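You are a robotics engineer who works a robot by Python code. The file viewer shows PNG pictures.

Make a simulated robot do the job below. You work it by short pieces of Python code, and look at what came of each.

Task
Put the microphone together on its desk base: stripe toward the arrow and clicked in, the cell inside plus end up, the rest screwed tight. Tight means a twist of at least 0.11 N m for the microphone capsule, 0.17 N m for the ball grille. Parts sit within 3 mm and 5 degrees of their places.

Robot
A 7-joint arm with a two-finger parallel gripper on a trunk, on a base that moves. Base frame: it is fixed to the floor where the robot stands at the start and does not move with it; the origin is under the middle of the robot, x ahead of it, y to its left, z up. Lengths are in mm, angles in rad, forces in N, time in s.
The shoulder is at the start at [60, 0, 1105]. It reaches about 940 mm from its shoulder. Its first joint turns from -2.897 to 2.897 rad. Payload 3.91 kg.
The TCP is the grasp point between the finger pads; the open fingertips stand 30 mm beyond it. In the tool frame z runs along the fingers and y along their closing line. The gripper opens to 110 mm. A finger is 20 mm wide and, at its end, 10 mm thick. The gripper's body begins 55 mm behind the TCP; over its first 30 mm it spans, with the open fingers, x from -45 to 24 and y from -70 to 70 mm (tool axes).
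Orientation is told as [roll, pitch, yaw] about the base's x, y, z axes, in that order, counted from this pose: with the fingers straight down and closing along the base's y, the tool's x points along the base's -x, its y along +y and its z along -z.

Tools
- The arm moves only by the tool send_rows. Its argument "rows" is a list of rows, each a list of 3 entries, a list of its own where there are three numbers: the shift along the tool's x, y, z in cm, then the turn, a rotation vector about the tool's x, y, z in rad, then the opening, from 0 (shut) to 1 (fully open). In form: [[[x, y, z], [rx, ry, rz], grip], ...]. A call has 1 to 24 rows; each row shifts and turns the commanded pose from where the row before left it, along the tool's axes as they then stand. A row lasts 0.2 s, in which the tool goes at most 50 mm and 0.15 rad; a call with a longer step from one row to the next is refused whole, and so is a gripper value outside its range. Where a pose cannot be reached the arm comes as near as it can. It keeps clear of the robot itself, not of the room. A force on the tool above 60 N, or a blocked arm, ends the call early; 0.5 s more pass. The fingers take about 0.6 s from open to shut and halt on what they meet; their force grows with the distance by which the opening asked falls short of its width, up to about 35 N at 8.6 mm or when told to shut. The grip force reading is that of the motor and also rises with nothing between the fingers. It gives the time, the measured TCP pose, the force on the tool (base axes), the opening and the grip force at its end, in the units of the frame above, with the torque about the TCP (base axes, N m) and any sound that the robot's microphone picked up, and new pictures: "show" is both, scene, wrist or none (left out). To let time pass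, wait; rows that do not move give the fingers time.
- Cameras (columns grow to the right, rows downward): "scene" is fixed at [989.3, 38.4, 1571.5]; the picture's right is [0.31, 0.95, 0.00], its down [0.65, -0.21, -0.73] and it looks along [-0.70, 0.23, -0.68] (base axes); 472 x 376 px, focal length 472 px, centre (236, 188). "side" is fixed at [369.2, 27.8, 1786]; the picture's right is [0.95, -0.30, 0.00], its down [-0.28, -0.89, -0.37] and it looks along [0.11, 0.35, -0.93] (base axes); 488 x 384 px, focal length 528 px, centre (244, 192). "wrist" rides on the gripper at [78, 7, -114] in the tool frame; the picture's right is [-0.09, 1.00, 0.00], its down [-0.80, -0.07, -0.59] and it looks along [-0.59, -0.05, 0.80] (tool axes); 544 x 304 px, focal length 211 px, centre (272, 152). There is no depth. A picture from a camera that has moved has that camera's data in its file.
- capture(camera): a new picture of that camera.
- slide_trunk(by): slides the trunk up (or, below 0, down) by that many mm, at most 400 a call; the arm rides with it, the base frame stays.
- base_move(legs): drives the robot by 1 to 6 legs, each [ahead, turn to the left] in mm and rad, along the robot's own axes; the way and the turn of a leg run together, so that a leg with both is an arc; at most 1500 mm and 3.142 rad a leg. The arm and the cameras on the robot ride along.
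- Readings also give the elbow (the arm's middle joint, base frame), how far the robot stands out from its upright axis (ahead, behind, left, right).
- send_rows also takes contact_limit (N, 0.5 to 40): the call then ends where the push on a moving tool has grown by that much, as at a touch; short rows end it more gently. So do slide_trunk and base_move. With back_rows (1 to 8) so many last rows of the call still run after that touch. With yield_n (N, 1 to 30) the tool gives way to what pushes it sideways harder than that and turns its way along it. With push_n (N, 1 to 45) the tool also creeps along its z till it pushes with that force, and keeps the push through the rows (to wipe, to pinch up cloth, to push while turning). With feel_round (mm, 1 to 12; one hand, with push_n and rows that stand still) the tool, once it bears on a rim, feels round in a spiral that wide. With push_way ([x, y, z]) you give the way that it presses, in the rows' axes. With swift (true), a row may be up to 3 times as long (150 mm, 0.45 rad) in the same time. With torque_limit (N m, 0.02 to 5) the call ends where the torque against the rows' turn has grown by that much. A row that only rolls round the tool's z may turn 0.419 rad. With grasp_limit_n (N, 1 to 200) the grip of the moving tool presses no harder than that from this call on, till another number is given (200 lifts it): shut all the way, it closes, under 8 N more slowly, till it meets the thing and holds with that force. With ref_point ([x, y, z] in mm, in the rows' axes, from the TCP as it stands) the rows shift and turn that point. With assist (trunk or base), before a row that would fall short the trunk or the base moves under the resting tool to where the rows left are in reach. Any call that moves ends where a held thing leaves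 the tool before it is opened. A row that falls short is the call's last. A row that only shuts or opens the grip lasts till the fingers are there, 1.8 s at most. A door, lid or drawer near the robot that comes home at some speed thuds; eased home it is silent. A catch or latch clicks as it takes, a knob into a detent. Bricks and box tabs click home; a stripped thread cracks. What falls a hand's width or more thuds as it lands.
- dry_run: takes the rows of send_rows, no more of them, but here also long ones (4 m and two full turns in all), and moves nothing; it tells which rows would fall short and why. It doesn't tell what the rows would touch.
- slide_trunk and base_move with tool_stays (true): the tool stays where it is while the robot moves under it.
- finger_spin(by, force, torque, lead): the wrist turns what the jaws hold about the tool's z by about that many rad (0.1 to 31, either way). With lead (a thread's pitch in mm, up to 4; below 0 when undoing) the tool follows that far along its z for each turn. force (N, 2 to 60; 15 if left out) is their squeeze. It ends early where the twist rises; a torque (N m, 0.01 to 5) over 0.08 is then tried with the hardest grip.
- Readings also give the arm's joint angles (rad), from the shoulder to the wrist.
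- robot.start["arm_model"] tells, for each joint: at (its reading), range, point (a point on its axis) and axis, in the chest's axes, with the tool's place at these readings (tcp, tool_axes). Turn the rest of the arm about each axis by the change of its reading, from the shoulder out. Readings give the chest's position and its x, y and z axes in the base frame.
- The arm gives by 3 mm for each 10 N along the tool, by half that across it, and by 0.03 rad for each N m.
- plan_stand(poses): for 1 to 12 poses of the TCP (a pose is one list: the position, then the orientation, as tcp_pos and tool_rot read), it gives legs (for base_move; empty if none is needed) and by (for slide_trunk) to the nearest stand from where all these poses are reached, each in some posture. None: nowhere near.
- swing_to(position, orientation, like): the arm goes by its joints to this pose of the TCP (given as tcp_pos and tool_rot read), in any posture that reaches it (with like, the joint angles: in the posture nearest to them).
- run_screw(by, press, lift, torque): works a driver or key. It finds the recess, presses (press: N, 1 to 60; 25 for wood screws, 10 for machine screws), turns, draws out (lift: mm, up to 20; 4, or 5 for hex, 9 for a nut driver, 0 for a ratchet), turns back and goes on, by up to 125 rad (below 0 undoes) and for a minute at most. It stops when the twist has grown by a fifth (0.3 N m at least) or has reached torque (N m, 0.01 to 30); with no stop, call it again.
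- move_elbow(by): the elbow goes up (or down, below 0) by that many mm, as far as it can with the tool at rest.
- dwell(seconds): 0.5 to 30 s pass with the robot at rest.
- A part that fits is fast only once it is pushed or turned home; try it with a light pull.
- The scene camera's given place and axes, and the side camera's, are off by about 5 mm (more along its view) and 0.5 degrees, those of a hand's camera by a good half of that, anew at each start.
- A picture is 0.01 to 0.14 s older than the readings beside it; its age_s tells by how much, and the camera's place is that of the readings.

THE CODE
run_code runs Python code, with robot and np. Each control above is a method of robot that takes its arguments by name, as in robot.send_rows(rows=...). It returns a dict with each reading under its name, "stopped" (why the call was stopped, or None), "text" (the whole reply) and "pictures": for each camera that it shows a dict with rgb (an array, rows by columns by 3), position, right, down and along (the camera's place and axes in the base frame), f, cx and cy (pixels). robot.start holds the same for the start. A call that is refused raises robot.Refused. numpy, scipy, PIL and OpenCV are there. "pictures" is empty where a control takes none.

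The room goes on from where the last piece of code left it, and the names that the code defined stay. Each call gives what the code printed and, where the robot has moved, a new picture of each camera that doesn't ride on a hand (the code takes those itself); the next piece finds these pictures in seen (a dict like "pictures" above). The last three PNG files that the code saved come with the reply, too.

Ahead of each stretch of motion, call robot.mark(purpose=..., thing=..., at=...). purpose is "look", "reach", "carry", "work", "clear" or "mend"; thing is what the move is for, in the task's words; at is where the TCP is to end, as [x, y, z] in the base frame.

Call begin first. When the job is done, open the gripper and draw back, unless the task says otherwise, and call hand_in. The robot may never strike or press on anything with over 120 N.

Request:
begin()

```text
The code runs in /workdir/runs/start0.
time_s: 0.0
tcp_pos: [374.3, -41.7, 1195.3]
tool_rot: [-0.002, 0.0, -0.001]
force: [0.7, -0.4, -0.3]
moment: [-0.01, 0.01, 0.01]
opening: 110.1
grip_force: 0.0
joint angles: [-0.003, -0.162, -0.119, 2.087, -0.021, 1.216, -0.106]
elbow: [37.2, -3.2, 1484.2]
trunk travel left (down, up): [-550.0, 60.0]
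robot x, y, heading: [1.7, 1.5, -0.0]
stands out: [420.0, 250.0, 258.0, 258.0]
chest position: [-0.6, 0.3, 1104.8]
chest axes: [[1.0, 0.0, 0.0], [0.0, 1.0, -0.0001], [0.0, 0.0001, 1.0]]
at 0 s; pictures: scene, side
```

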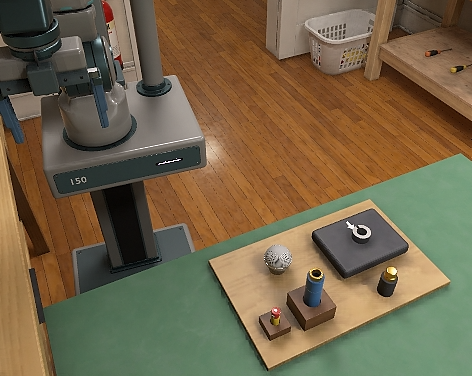

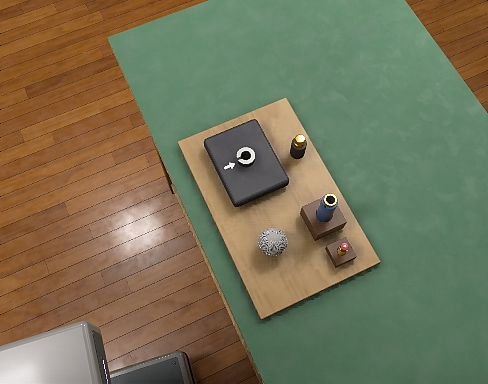

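```python
import cv2, pprint
from PIL import Image
for k,v in robot.start.items():
    if k not in('pictures',): print(k, v)
P=robot.start['pictures']
for k,v in P.items():
    print(k,{a:b for a,b in v.items() if a!='rgb'}, v['rgb'].shape)
def zoom(p,box,s,name):
    im=p['rgb'] if isinstance(p,dict) else p
    x0,y0,x1,y1=box
    c=cv2.resize(np.ascontiguousarray(im[y0:y1,x0:x1]),None,fx=s,fy=s,interpolation=cv2.INTER_CUBIC)
    Image.fromarray(c).save(name)
zoom(P['scene'],(240,195,440,355),6,'a.png')
zoom(P['side'],(190,105,380,285),6,'b.png')
w=robot.capture(camera='wrist')
print(w.keys())
Image.fromarray(w['pictures']['wrist']['rgb']).save('c.png')
```

```text
stopped None
text time_s: 0.0
tcp_pos: [374.3, -41.7, 1195.3]
tool_rot: [-0.002, 0.0, -0.001]
force: [0.7, -0.4, -0.3]
moment: [-0.01, 0.01, 0.01]
opening: 110.1
grip_force: 0.0
joint angles: [-0.003, -0.162, -0.119, 2.087, -0.021, 1.216, -0.106]
elbow: [37.2, -3.2, 1484.2]
trunk travel left (down, up): [-550.0, 60.0]
robot x, y, heading: [1.7, 1.5, -0.0]
stands out: [420.0, 250.0, 258.0, 258.0]
chest position: [-0.6, 0.3, 1104.8]
chest axes: [[1.0, 0.0, 0.0], [0.0, 1.0, -0.0001], [0.0, 0.0001, 1.0]]
time_s 0.0
tcp_pos [374.3, -41.7, 1195.3]
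tool_rot [-0.002, 0.0, -0.001]
force [0.7, -0.4, -0.3]
moment [-0.01, 0.01, 0.01]
opening 110.1
grip_force 0.0
joint angles [-0.003, -0.162, -0.119, 2.087, -0.021, 1.216, -0.106]
elbow [37.2, -3.2, 1484.2]
trunk travel left (down, up) [-550.0, 60.0]
robot x, y, heading [1.7, 1.5, -0.0]
stands out [420.0, 250.0, 258.0, 258.0]
chest position [-0.6, 0.3, 1104.8]
chest axes [[1.0, 0.0, 0.0], [0.0, 1.0, -0.0001], [0.0, 0.0001, 1.0]]
arm_model {'at': [-0.00332, -0.16232, -0.11921, 2.08654, -0.02042, 1.21632, -0.10716], 'range': [[-2.86234, 2.86234], [-1.46608, 2.05949], [-2.56563, 2.56563], [0.03491, 2.56563], [-2.86234, 2.86234], [-2.00713, 2.00713], [-3.00197, 3.00197]], 'point': [[60.0, -0.1, -159.9], [60.0, -0.1, 0.1], [41.6, -0.1, 112.6], [35.6, -4.7, 381.1], [153.0, -18.1, 377.7], [374.9, -41.9, 295.1], [374.9, -41.9, 225.1]], 'axis': [[0.0, 0.0001, -1.0], [-0.0034, 1.0, 0.0001], [-0.1617, -0.0006, 0.9868], [0.1139, 0.9933, 0.0193], [0.9325, -0.1002, -0.3471], [0.1069, 0.9943, 0.0001], [0.0, 0.0001, -1.0]], 'slides': [False, False, False, False, False, False, False], 'tcp': [374.9, -41.9, 90.1], 'tool_axes': [[-1.0, 0.0, 0.0], [0.0, 1.0, 0.0001], [0.0, 0.0001, -1.0]]}
scene {'position': array([ 989.3,   38.4, 1571.5]), 'right': array([0.3117, 0.9502, 0.    ]), 'down': array([ 0.6453, -0.2117, -0.734 ]), 'along': array([-0.6974,  0.2288, -0.6791]), 'f': 472.2, 'cx': 236.0, 'cy': 188.0, 'age_s': 0.051} (376, 472, 3)
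wrist {'position': array([ 295.4,  -35.2, 1308.8]), 'right': array([ 8.850e-02,  9.961e-01, -1.000e-04]), 'down': array([ 0.8014, -0.0711,  0.5939]), 'along': array([ 0.5916, -0.0526, -0.8046]), 'f': 210.7, 'cx': 272.0, 'cy': 152.0, 'age_s': 0.049} (304, 544, 3)
side {'position': array([ 369.2,   27.8, 1786. ]), 'right': array([ 0.9547, -0.2977,  0.    ]), 'down': array([-0.2766, -0.887 , -0.3699]), 'along': array([ 0.1101,  0.3531, -0.9291]), 'f': 527.5, 'cx': 244.0, 'cy': 192.0, 'age_s': 0.039} (384, 488, 3)
dict_keys(['stopped', 'text', 'taken', 'pictures'])
at 0 s; pictures: a.png, b.png, c.png
```

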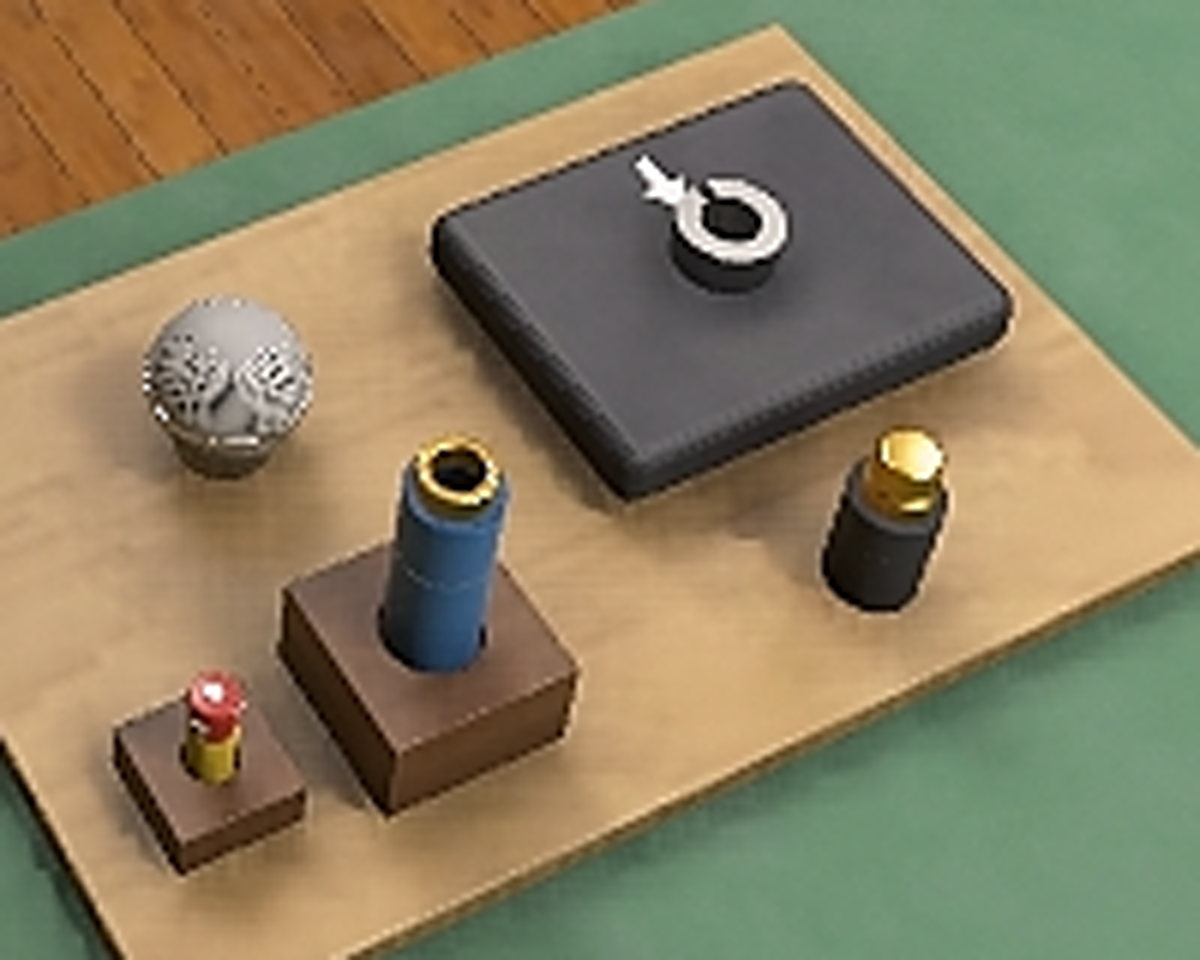

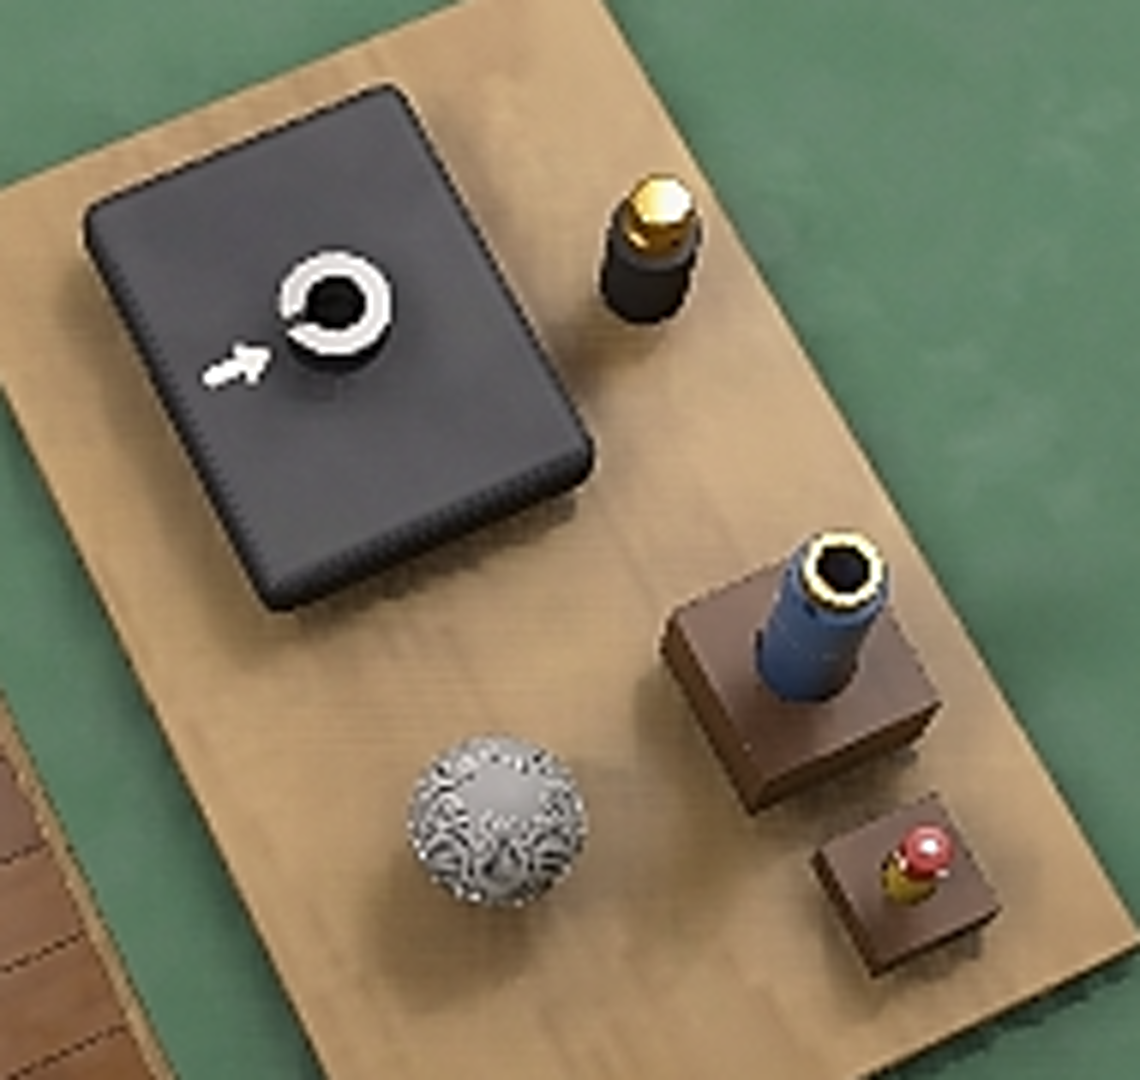

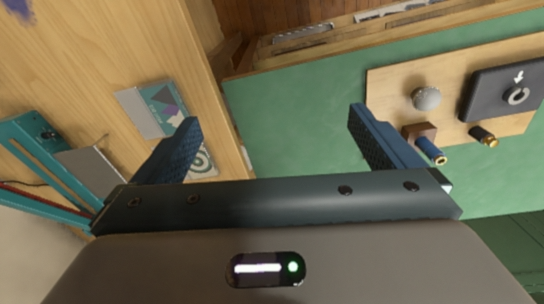

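```python
def cap(cam,n=1):
    ims=[]
    for i in range(n):
        p=robot.capture(camera=cam)['pictures'][cam]; ims.append(p['rgb'].astype(float))
    p=dict(p); p['rgb']=np.clip(np.mean(ims,0)+.5,0,255).astype(np.uint8); p['sd']=np.std(ims,0).mean()
    return p
S0=cap('scene',6); D0=cap('side',6); W0=cap('wrist',6)
print(S0['sd'],D0['sd'],W0['sd'])
def ray(p,u,v):
    d=p['along']+p['right']*(u-p['cx'])/p['f']+p['down']*(v-p['cy'])/p['f']
    return np.array(p['position'],float),d/np.linalg.norm(d)
def tri(obs):
    A=np.zeros((3,3));b=np.zeros(3);R=[]
    for p,u,v in obs:
        o,d=ray(p,u,v);M=np.eye(3)-np.outer(d,d);A+=M;b+=M@o;R.append((o,M))
    X=np.linalg.solve(A,b)
    return X.round(1),[round(float(np.linalg.norm(M@(X-o))),1) for o,M in R]
def proj(p,X):
    d=np.asarray(X,float)-p['position']
    z=d@p['along']
    return np.stack([p['cx']+p['f']*(d@p['right'])/z,p['cy']+p['f']*(d@p['down'])/z],-1)
def onz(p,u,v,z):
    o,d=ray(p,u,v);return o+d*(z-o[2])/d[2]
a=lambda x,y:(S0,240+x/6,195+y/6)
b=lambda x,y:(D0,190+x/6,105+y/6)
pts={'socket':((733,217),(335,303)),'handle':((459,470),(843,569)),'cell':((214,692),(929,847)),'caps':((910,452),(664,201)),'ball':((228,377),(497,820)),
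'arrowtail':((643,160),(207,380)),'blk1':((398,750),(937,703)),'blk2':((287,592),(755,775)),'cb1':((182,843),(999,907)),'cb2':((114,733),(873,945)),'boardc':((778,24),(-65,220))}
for k,(p,q) in pts.items(): print(k,tri([a(*p),b(*q)]))
zoom(W0,(390,50,544,180),7,'c.png')
zoom(S0,(250,255,350,345),11,'a.png')
zoom(D0,(290,185,370,275),11,'b.png')
```

```text
0.6618723344682812 0.6621809667217635 4.958793094751626
socket (array([499.6, 437.9, 911.3]), [9.1, 9.1])
handle (array([599.9, 290.2, 971.2]), [8.3, 8.3])
cell (array([608.6, 221.4, 914.4]), [8.6, 8.6])
caps (array([604. , 433.6, 925.1]), [8.1, 8.1])
ball (array([496.5, 271.3, 894.4]), [9.0, 9.0])
arrowtail (array([456.2, 432.3, 894.9]), [9.3, 9.3])
blk1 (array([631.6, 265.6, 898.7]), [9.1, 9.1])
blk2 (array([573.2, 260.1, 894.2]), [7.4, 7.4])
cb1 (array([630.4, 205.3, 882. ]), [8.8, 8.8])
cb2 (array([591.3, 203.4, 878.6]), [5.9, 5.9])
boardc (array([390.6, 525.6, 867.6]), [9.3, 9.3])
at 0 s; pictures: c.png, a.png, b.png
```

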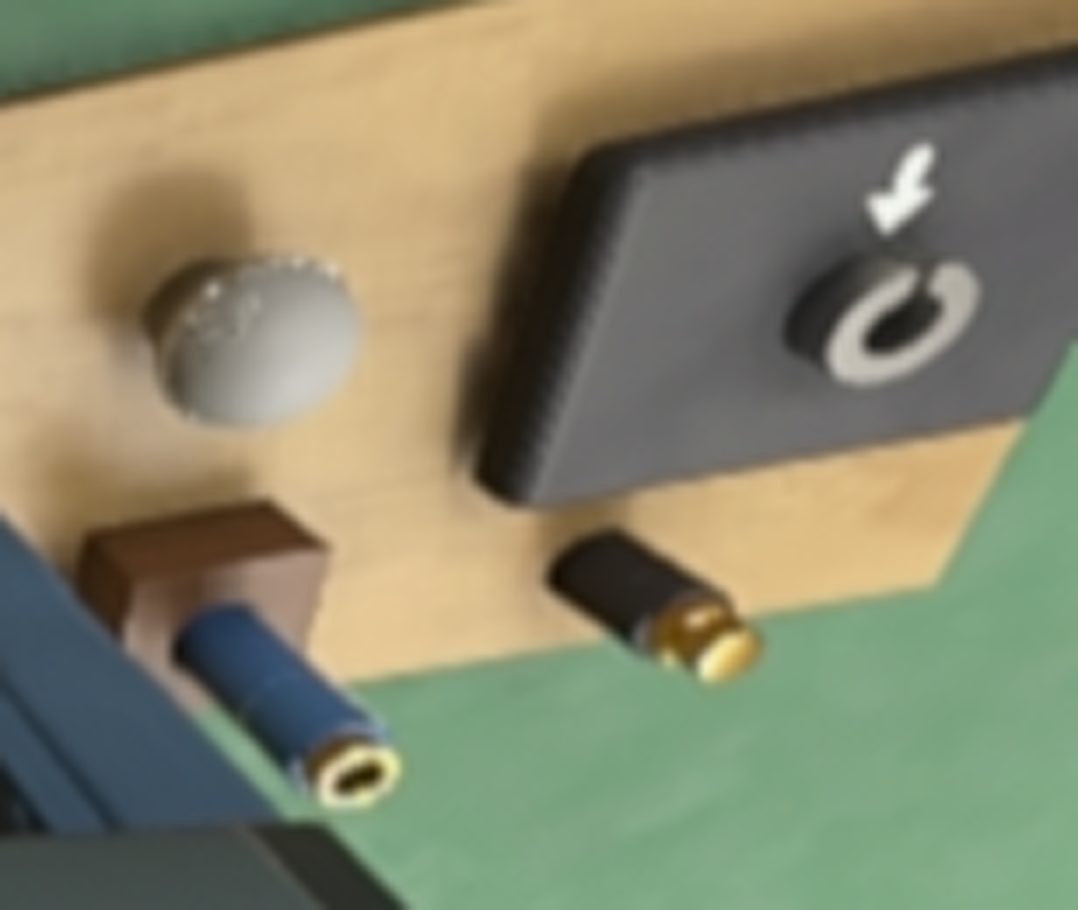

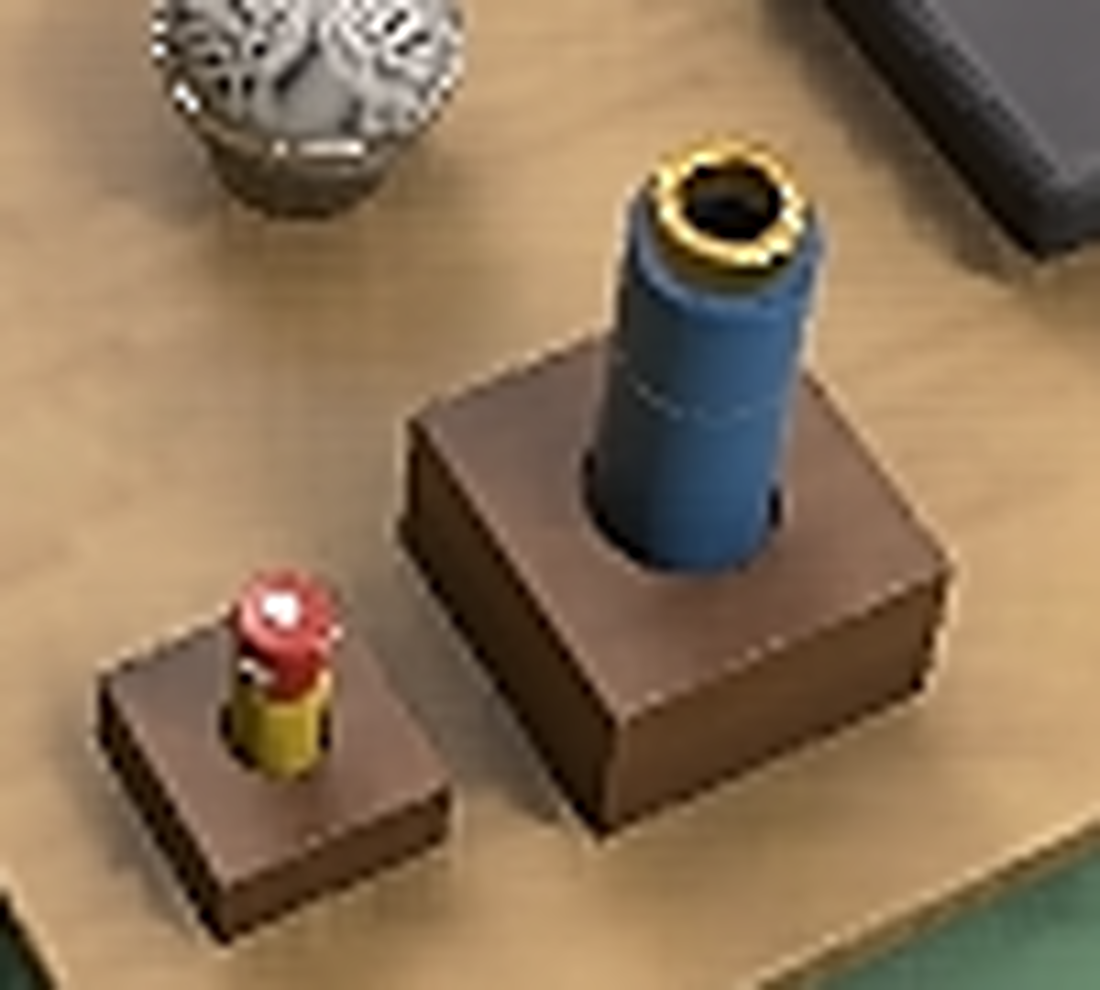

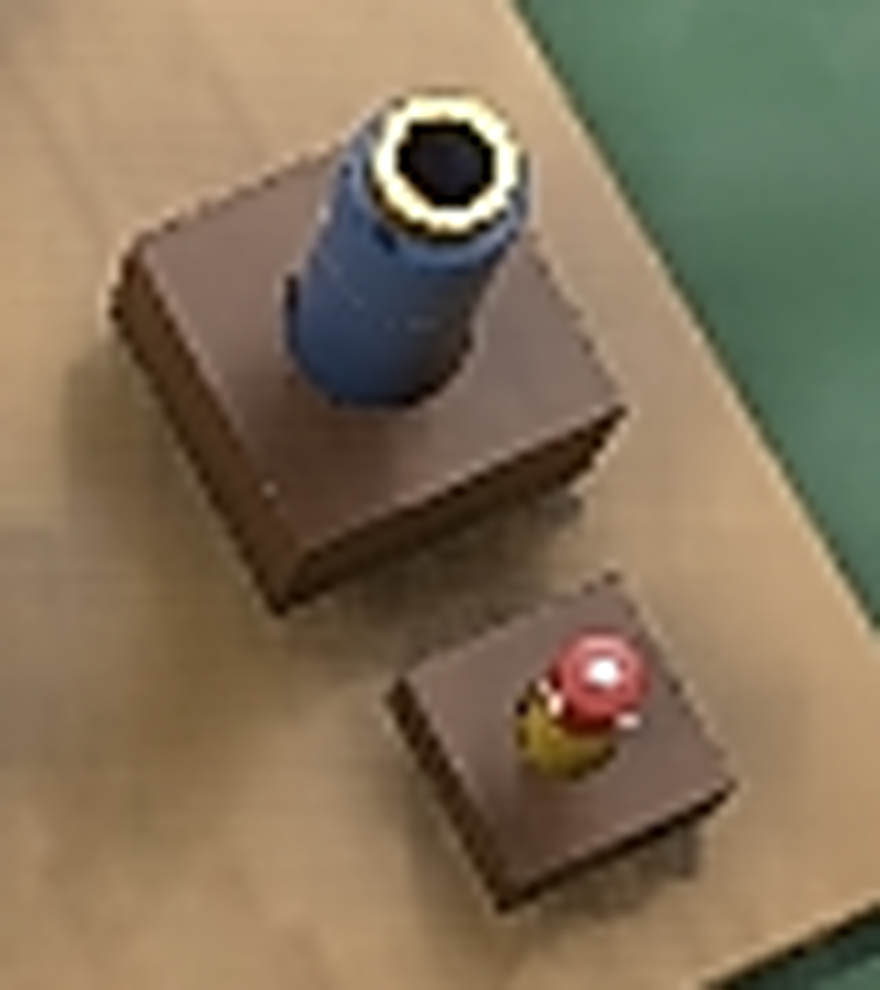

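```python
from scipy.spatial.transform import Rotation as Rot, Slerp
R0=np.diag([-1.,1,-1])
def Rof(rpy): return Rot.from_euler('xyz',rpy).as_matrix()@R0
def rpyof(R): return Rot.from_matrix(R@R0).as_euler('xyz')
st={'r':robot.start,'grip':1.0}
LOG=[]
def upd(r):
    st['r']=r; LOG.append({k:v for k,v in r.items() if k!='pictures'}); return r
def brief(r):
    print({k:r.get(k) for k in ('time_s','tcp_pos','tool_rot','force','moment','opening','grip_force','stopped')})
    for l in r['text'].split('\n'):
        if not any(l.startswith(s) for s in('time_s','tcp_pos','tool_rot','force:','moment:','opening','grip_force','elbow','trunk','robot x','stands','chest')): print('   ',l)
def mkrows(way,p0=None,R_0=None,g0=None,step=40.,astep=0.13,ease=True):
    # way: list of (pos, rpy, grip); flowing rows through all of them
    p=np.array(st['r']['tcp_pos'] if p0 is None else p0,float); R=Rof(st['r']['tool_rot']) if R_0 is None else R_0
    g=st['grip'] if g0 is None else g0
    rows=[]
    for w in way:
        q=np.array(w[0],float); Rq=Rof(w[1]); gq=w[2]; stp=w[3] if len(w)>3 else step
        rv=Rot.from_matrix(R.T@Rq).as_rotvec()
        n=int(max(1,np.ceil(np.linalg.norm(q-p)/stp),np.ceil(np.linalg.norm(rv)/astep)))
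        for i in range(n):
            Ri=R@Rot.from_rotvec(rv*i/n).as_matrix()
            rows.append([(Ri.T@(q-p)/n/10).tolist(),(rv/n).tolist(),float(g+(gq-g)*(i+1)/n)])
        p,R,g=q,Rq,gq
    return rows
def go(way,show=None,step=40.,astep=0.13,**kw):
    rows=mkrows(way,step=step,astep=astep)
    assert len(rows)<=24,len(rows)
    r=upd(robot.send_rows(rows=rows,**kw)); st['grip']=rows[-1][2]; brief(r); return r
VIEWS=[]
def snap(n=5,fixed=True):
    v={'tcp':np.array(st['r']['tcp_pos']),'rot':np.array(st['r']['tool_rot']),'open':st['r']['opening'],'wrist':cap('wrist',n)}
    if fixed: v['scene']=cap('scene',3); v['side']=cap('side',3)
    VIEWS.append(v); print('view',len(VIEWS)-1); return v
VIEWS.append({'tcp':np.array(robot.start['tcp_pos']),'rot':np.array(robot.start['tool_rot']),'open':110.1,'wrist':W0,'scene':S0,'side':D0})
rows=mkrows([((490,185,1110),(0,0,-0.2),0.8),((565,260,1075),(0,0,-0.8),0.7),((600,290,1030),(0,0,-1.4),0.6)])
print(len(rows)); print(robot.dry_run(rows=rows)['text'])
print(robot.plan_stand(poses=[[600,290,950,0,0,-1.4],[500,438,960,0,0,0.1],[608,221,910,0,0,0],[604,434,900,0,0,0],[496,271,900,0,0,0],[500,438,1120,0,0,0]])['text'])
```

```text
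17
every row is in reach
legs: [[0.0, 0.785], [106.1, 0.0], [0.0, -0.785]]
by: 0.0
at 0 s; pictures: scene, side
```

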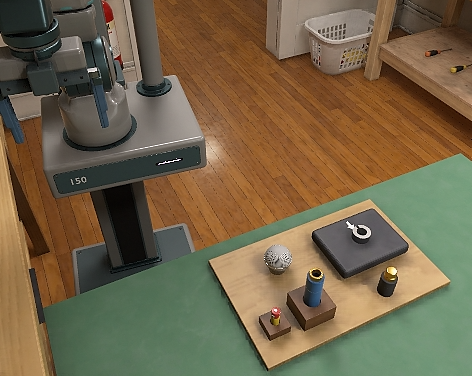

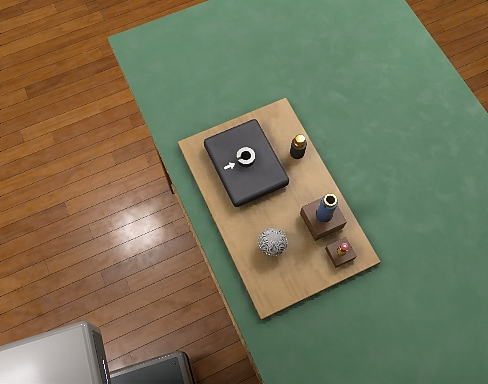

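```python
poses=[[600,290,950,0,0,-1.4],[600,290,1040,0,0,-1.4],[500,438,960,0,0,0.1],[608,221,910,0,0,0],[604,434,900,0,0,0],[604,434,1000,0,0,0],[496,271,900,0,0,0],[500,438,1120,0,0,0]]
for p in poses:
    print(p, robot.plan_stand(poses=[p])['text'].replace('\n',' | '))
    rows=mkrows([(p[:3],p[3:],0.6)],step=50,astep=0.15)
    print('    ',robot.dry_run(rows=rows)['text'])
```

```text
[600, 290, 950, 0, 0, -1.4] legs: [[75.0, 0.0]] | by: 0.0
     every row is in reach
[600, 290, 1040, 0, 0, -1.4] legs: [[75.0, 0.0]] | by: 0.0
     every row is in reach
[500, 438, 960, 0, 0, 0.1] legs: [[0.0, -1.571], [-75.0, 0.0], [0.0, 1.571]] | by: 0.0
     every row is in reach
[608, 221, 910, 0, 0, 0] legs: [] | by: 0.0
     every row is in reach
[604, 434, 900, 0, 0, 0] legs: [[0.0, 0.785], [106.1, 0.0], [0.0, -0.785]] | by: 0.0
     every row is in reach
[604, 434, 1000, 0, 0, 0] legs: [[0.0, 1.107], [167.7, 0.0], [0.0, -1.107]] | by: 0.0
     every row is in reach
[496, 271, 900, 0, 0, 0] legs: [] | by: 0.0
     every row is in reach
[500, 438, 1120, 0, 0, 0] legs: [[0.0, 0.785], [106.1, 0.0], [0.0, -0.785]] | by: 0.0
     every row is in reach
at 0 s; pictures: scene, side
```

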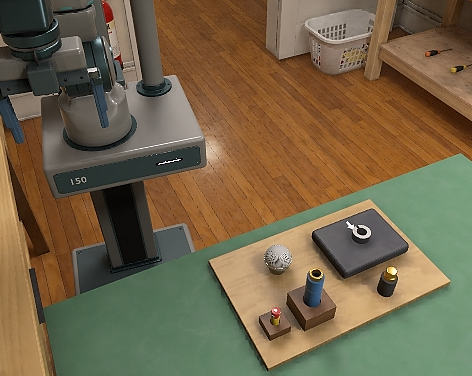

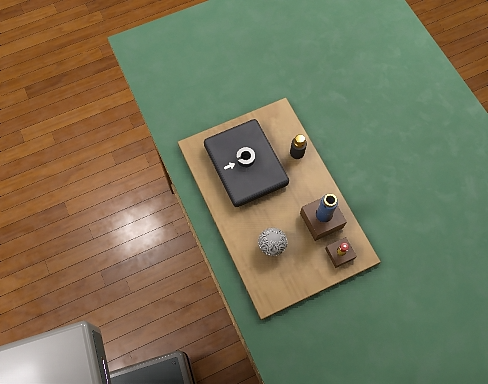

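```python
robot.mark(purpose='reach',thing='microphone handle',at=[600,290,950])
r=go([((500,205,1095),(0,0,-0.2),0.8)])
v=snap(8)
zoom(v['wrist'],(0,0,544,304),2.5,'a.png')
```

```text
{'time_s': 2.2, 'tcp_pos': [499.4, 206.8, 1094.1], 'tool_rot': [-0.001, 0.003, -0.194], 'force': [-0.8, -0.1, 0.3], 'moment': [-0.02, -0.02, 0.03], 'opening': 88.3, 'grip_force': 0.0, 'stopped': None}
    joint angles: [-0.328, 0.358, 0.14, 1.761, -0.054, 1.03, 0.684]
    joints allow a turn about the tool's z of: [3.316, -4.538]
view 1
at 2 s; pictures: scene, side, a.png
```

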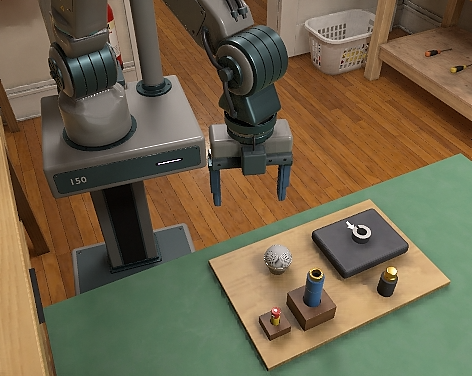

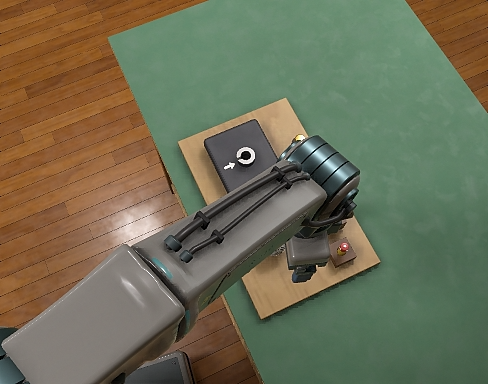

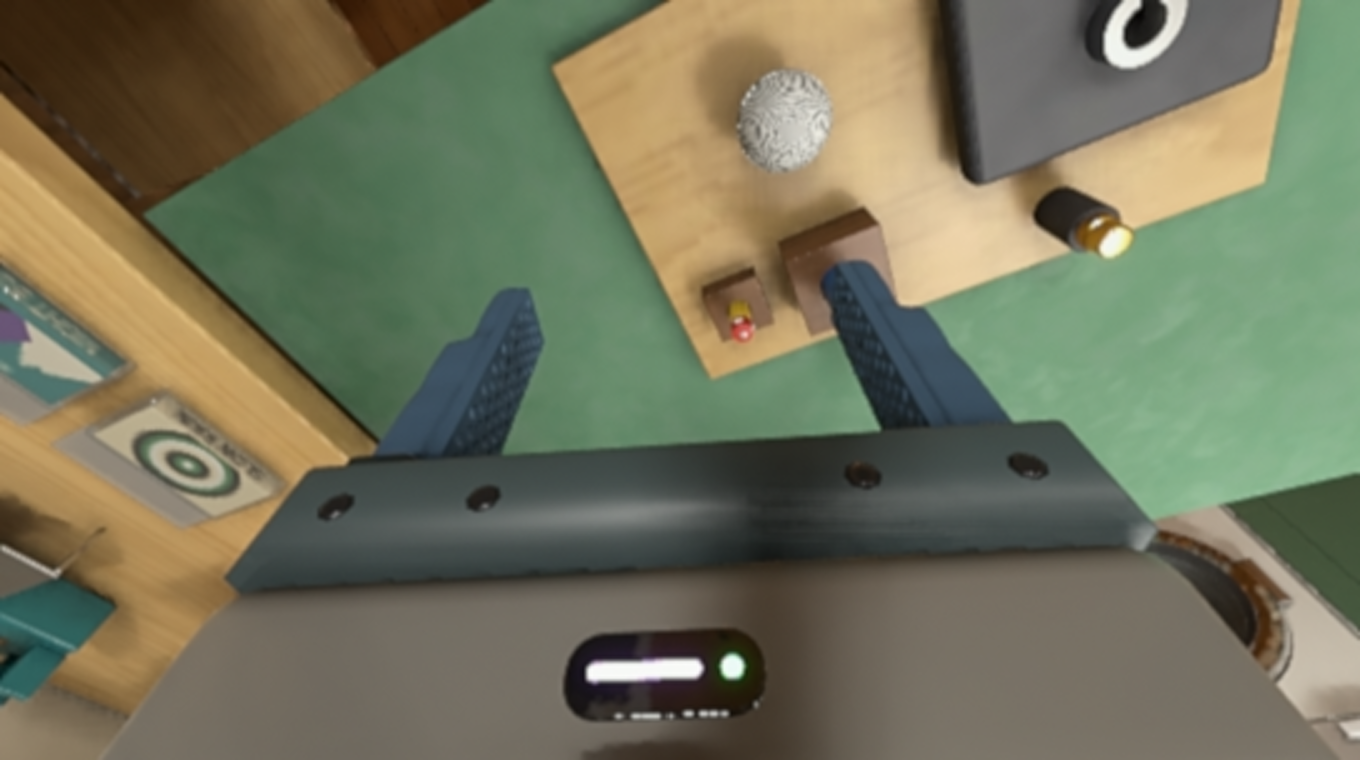

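```python
r=go([((598,290,1030),(0,0,-1.35),0.6)])
v=snap(8)
zoom(v['wrist'],(0,0,544,304),2.5,'a.png')
zoom(v['wrist'],(200,20,350,180),7,'b.png')
```

```text
{'time_s': 4.8, 'tcp_pos': [600.6, 289.2, 1030.4], 'tool_rot': [0.004, 0.005, -1.357], 'force': [-0.6, -0.3, -0.7], 'moment': [0.0, 0.0, 0.01], 'opening': 65.5, 'grip_force': 0.0, 'stopped': None}
    joint angles: [-0.553, 0.74, -0.108, 1.304, 0.087, 1.098, 1.792]
    joints allow a turn about the tool's z of: [1.571, -5.411]
view 2
at 5 s; pictures: scene, side, a.png, b.png
```

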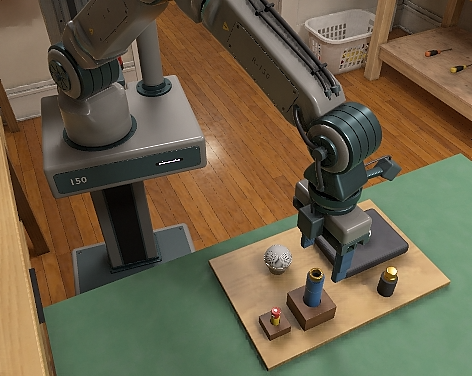

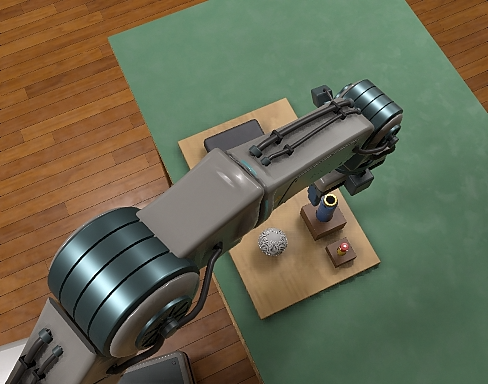

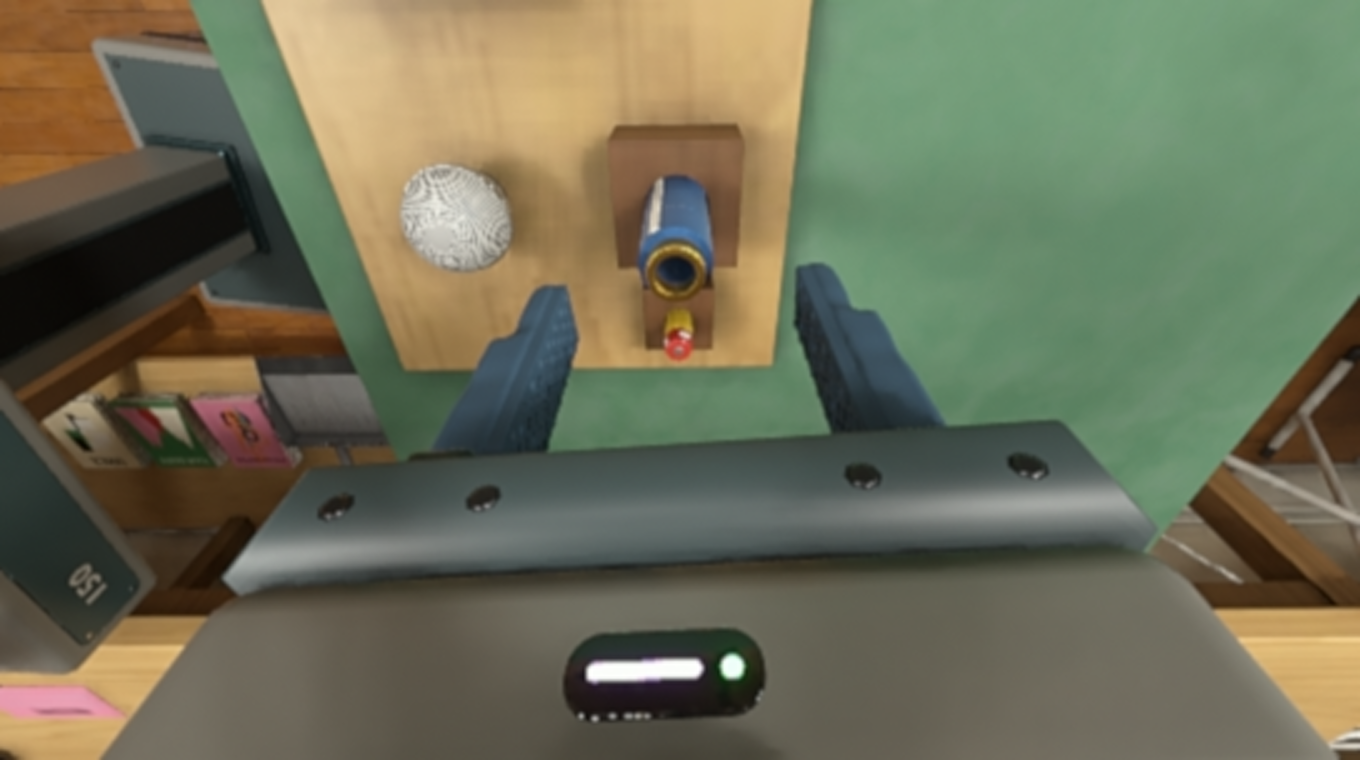

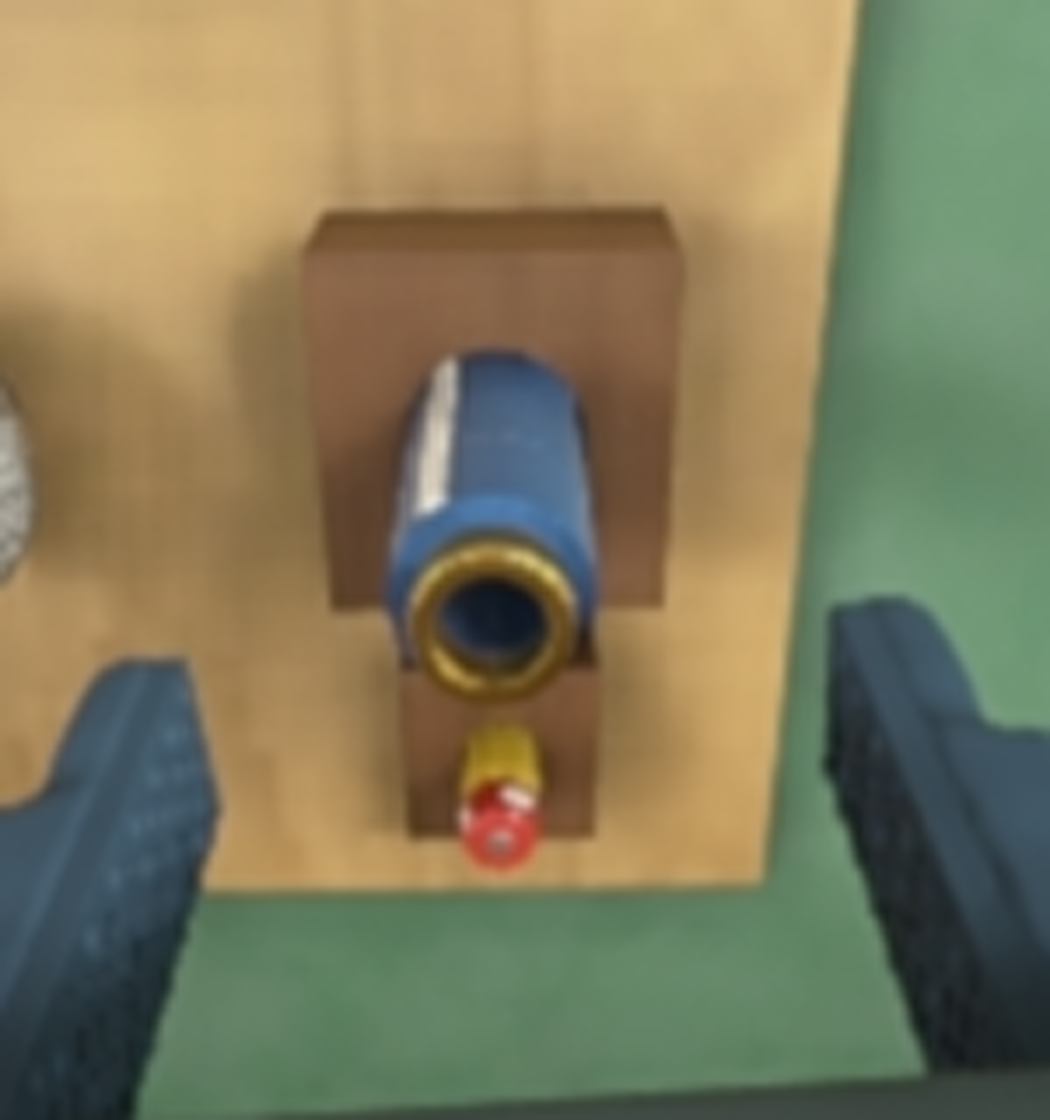

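```python
zoom(VIEWS[1]['wrist'],(210,10,380,160),7,'a.png')
zoom(VIEWS[1]['wrist'],(360,0,530,120),7,'b.png')
zoom(VIEWS[2]['wrist'],(140,40,330,160),7,'c.png')
```

```text
at 5 s; pictures: a.png, b.png, c.png
```

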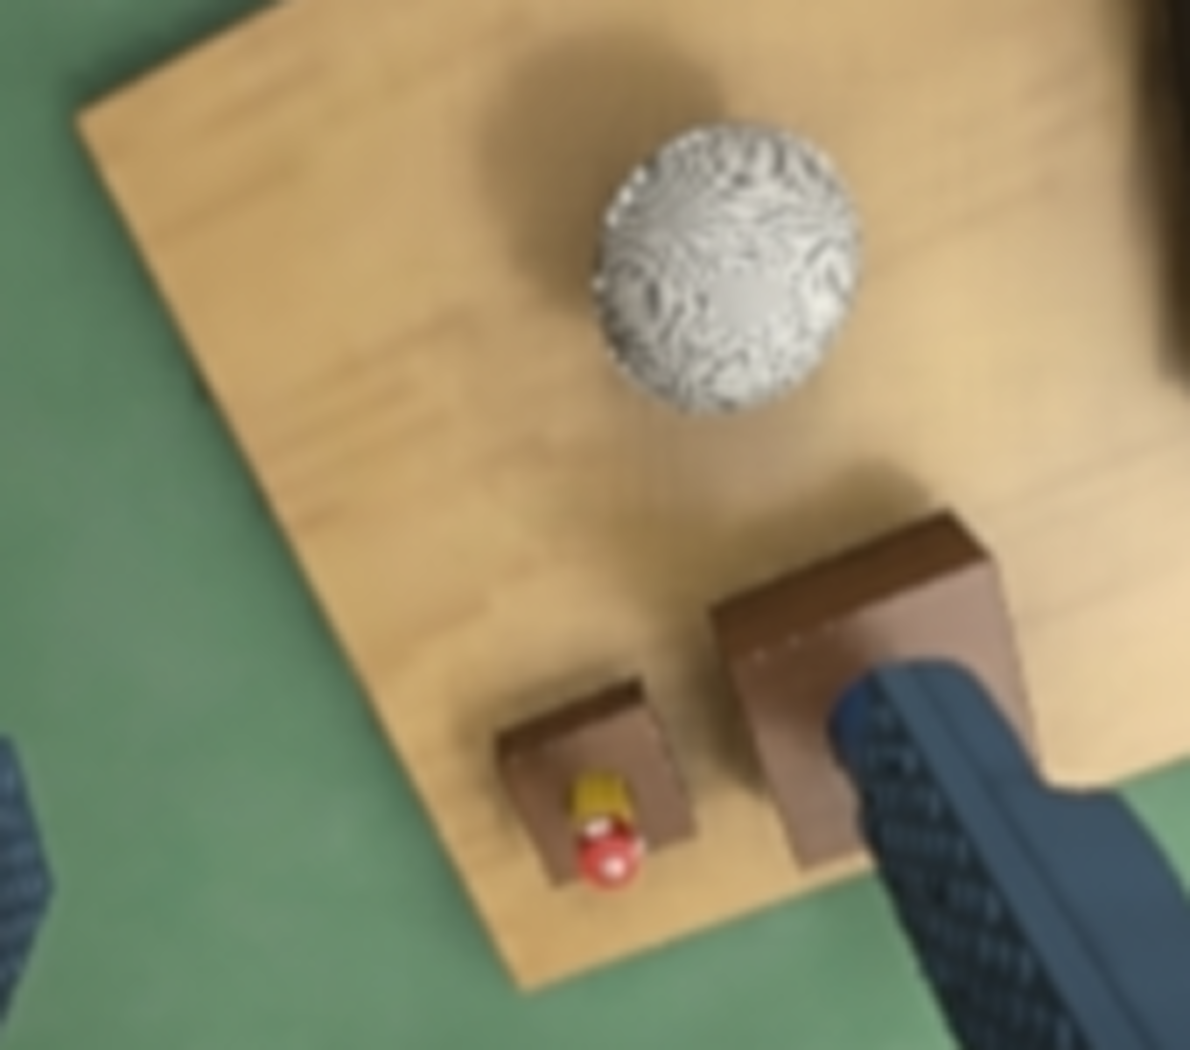

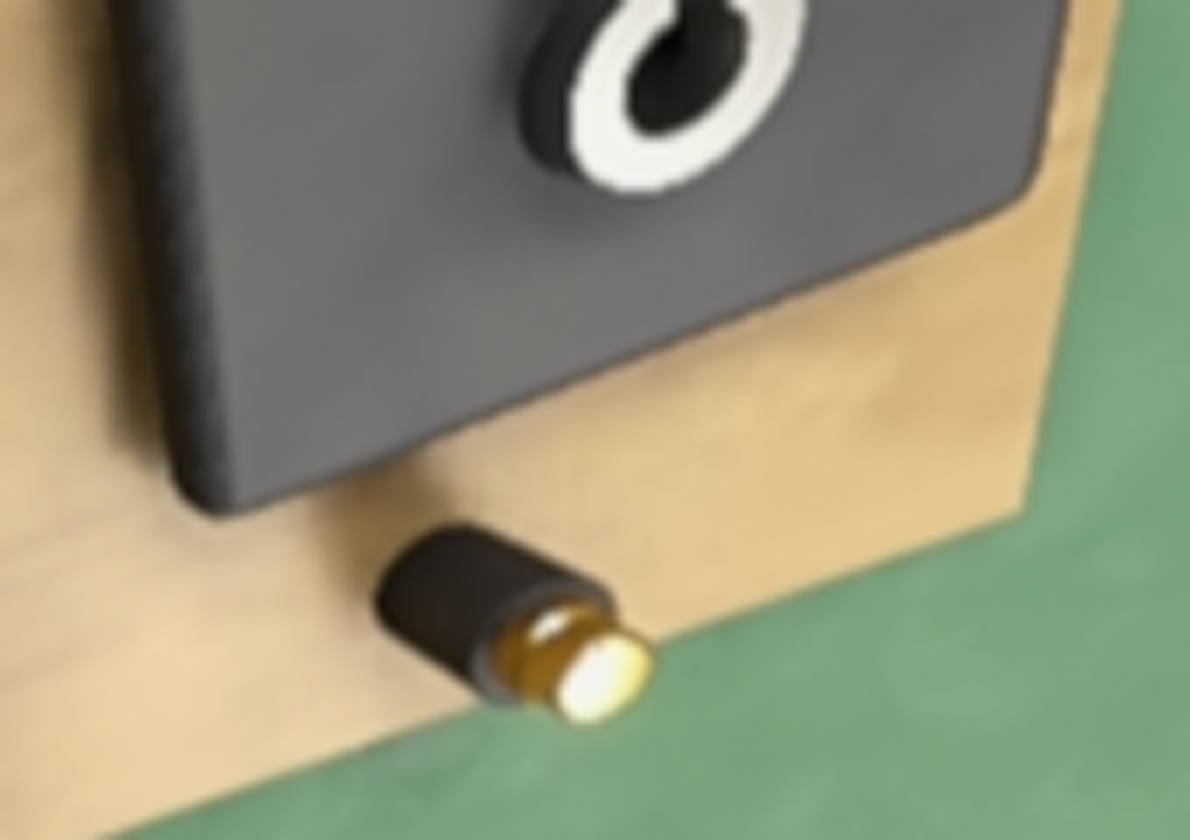

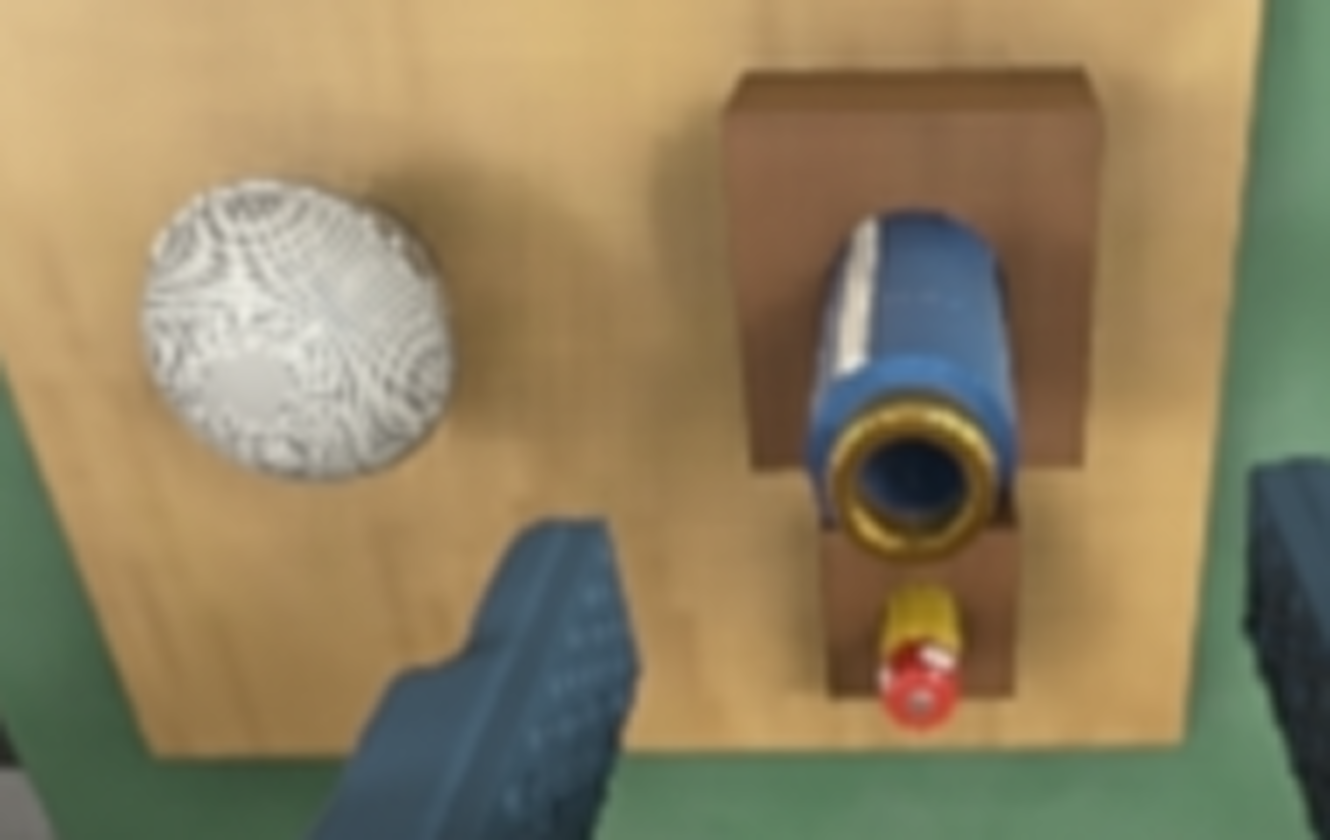

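```python
zoom(S0,(200,190,460,376),5,'a.png')
zoom(D0,(170,90,390,325),5,'b.png')
zoom(W0,(350,30,544,180),6,'c.png')
```

```text
at 5 s; pictures: a.png, b.png, c.png
```

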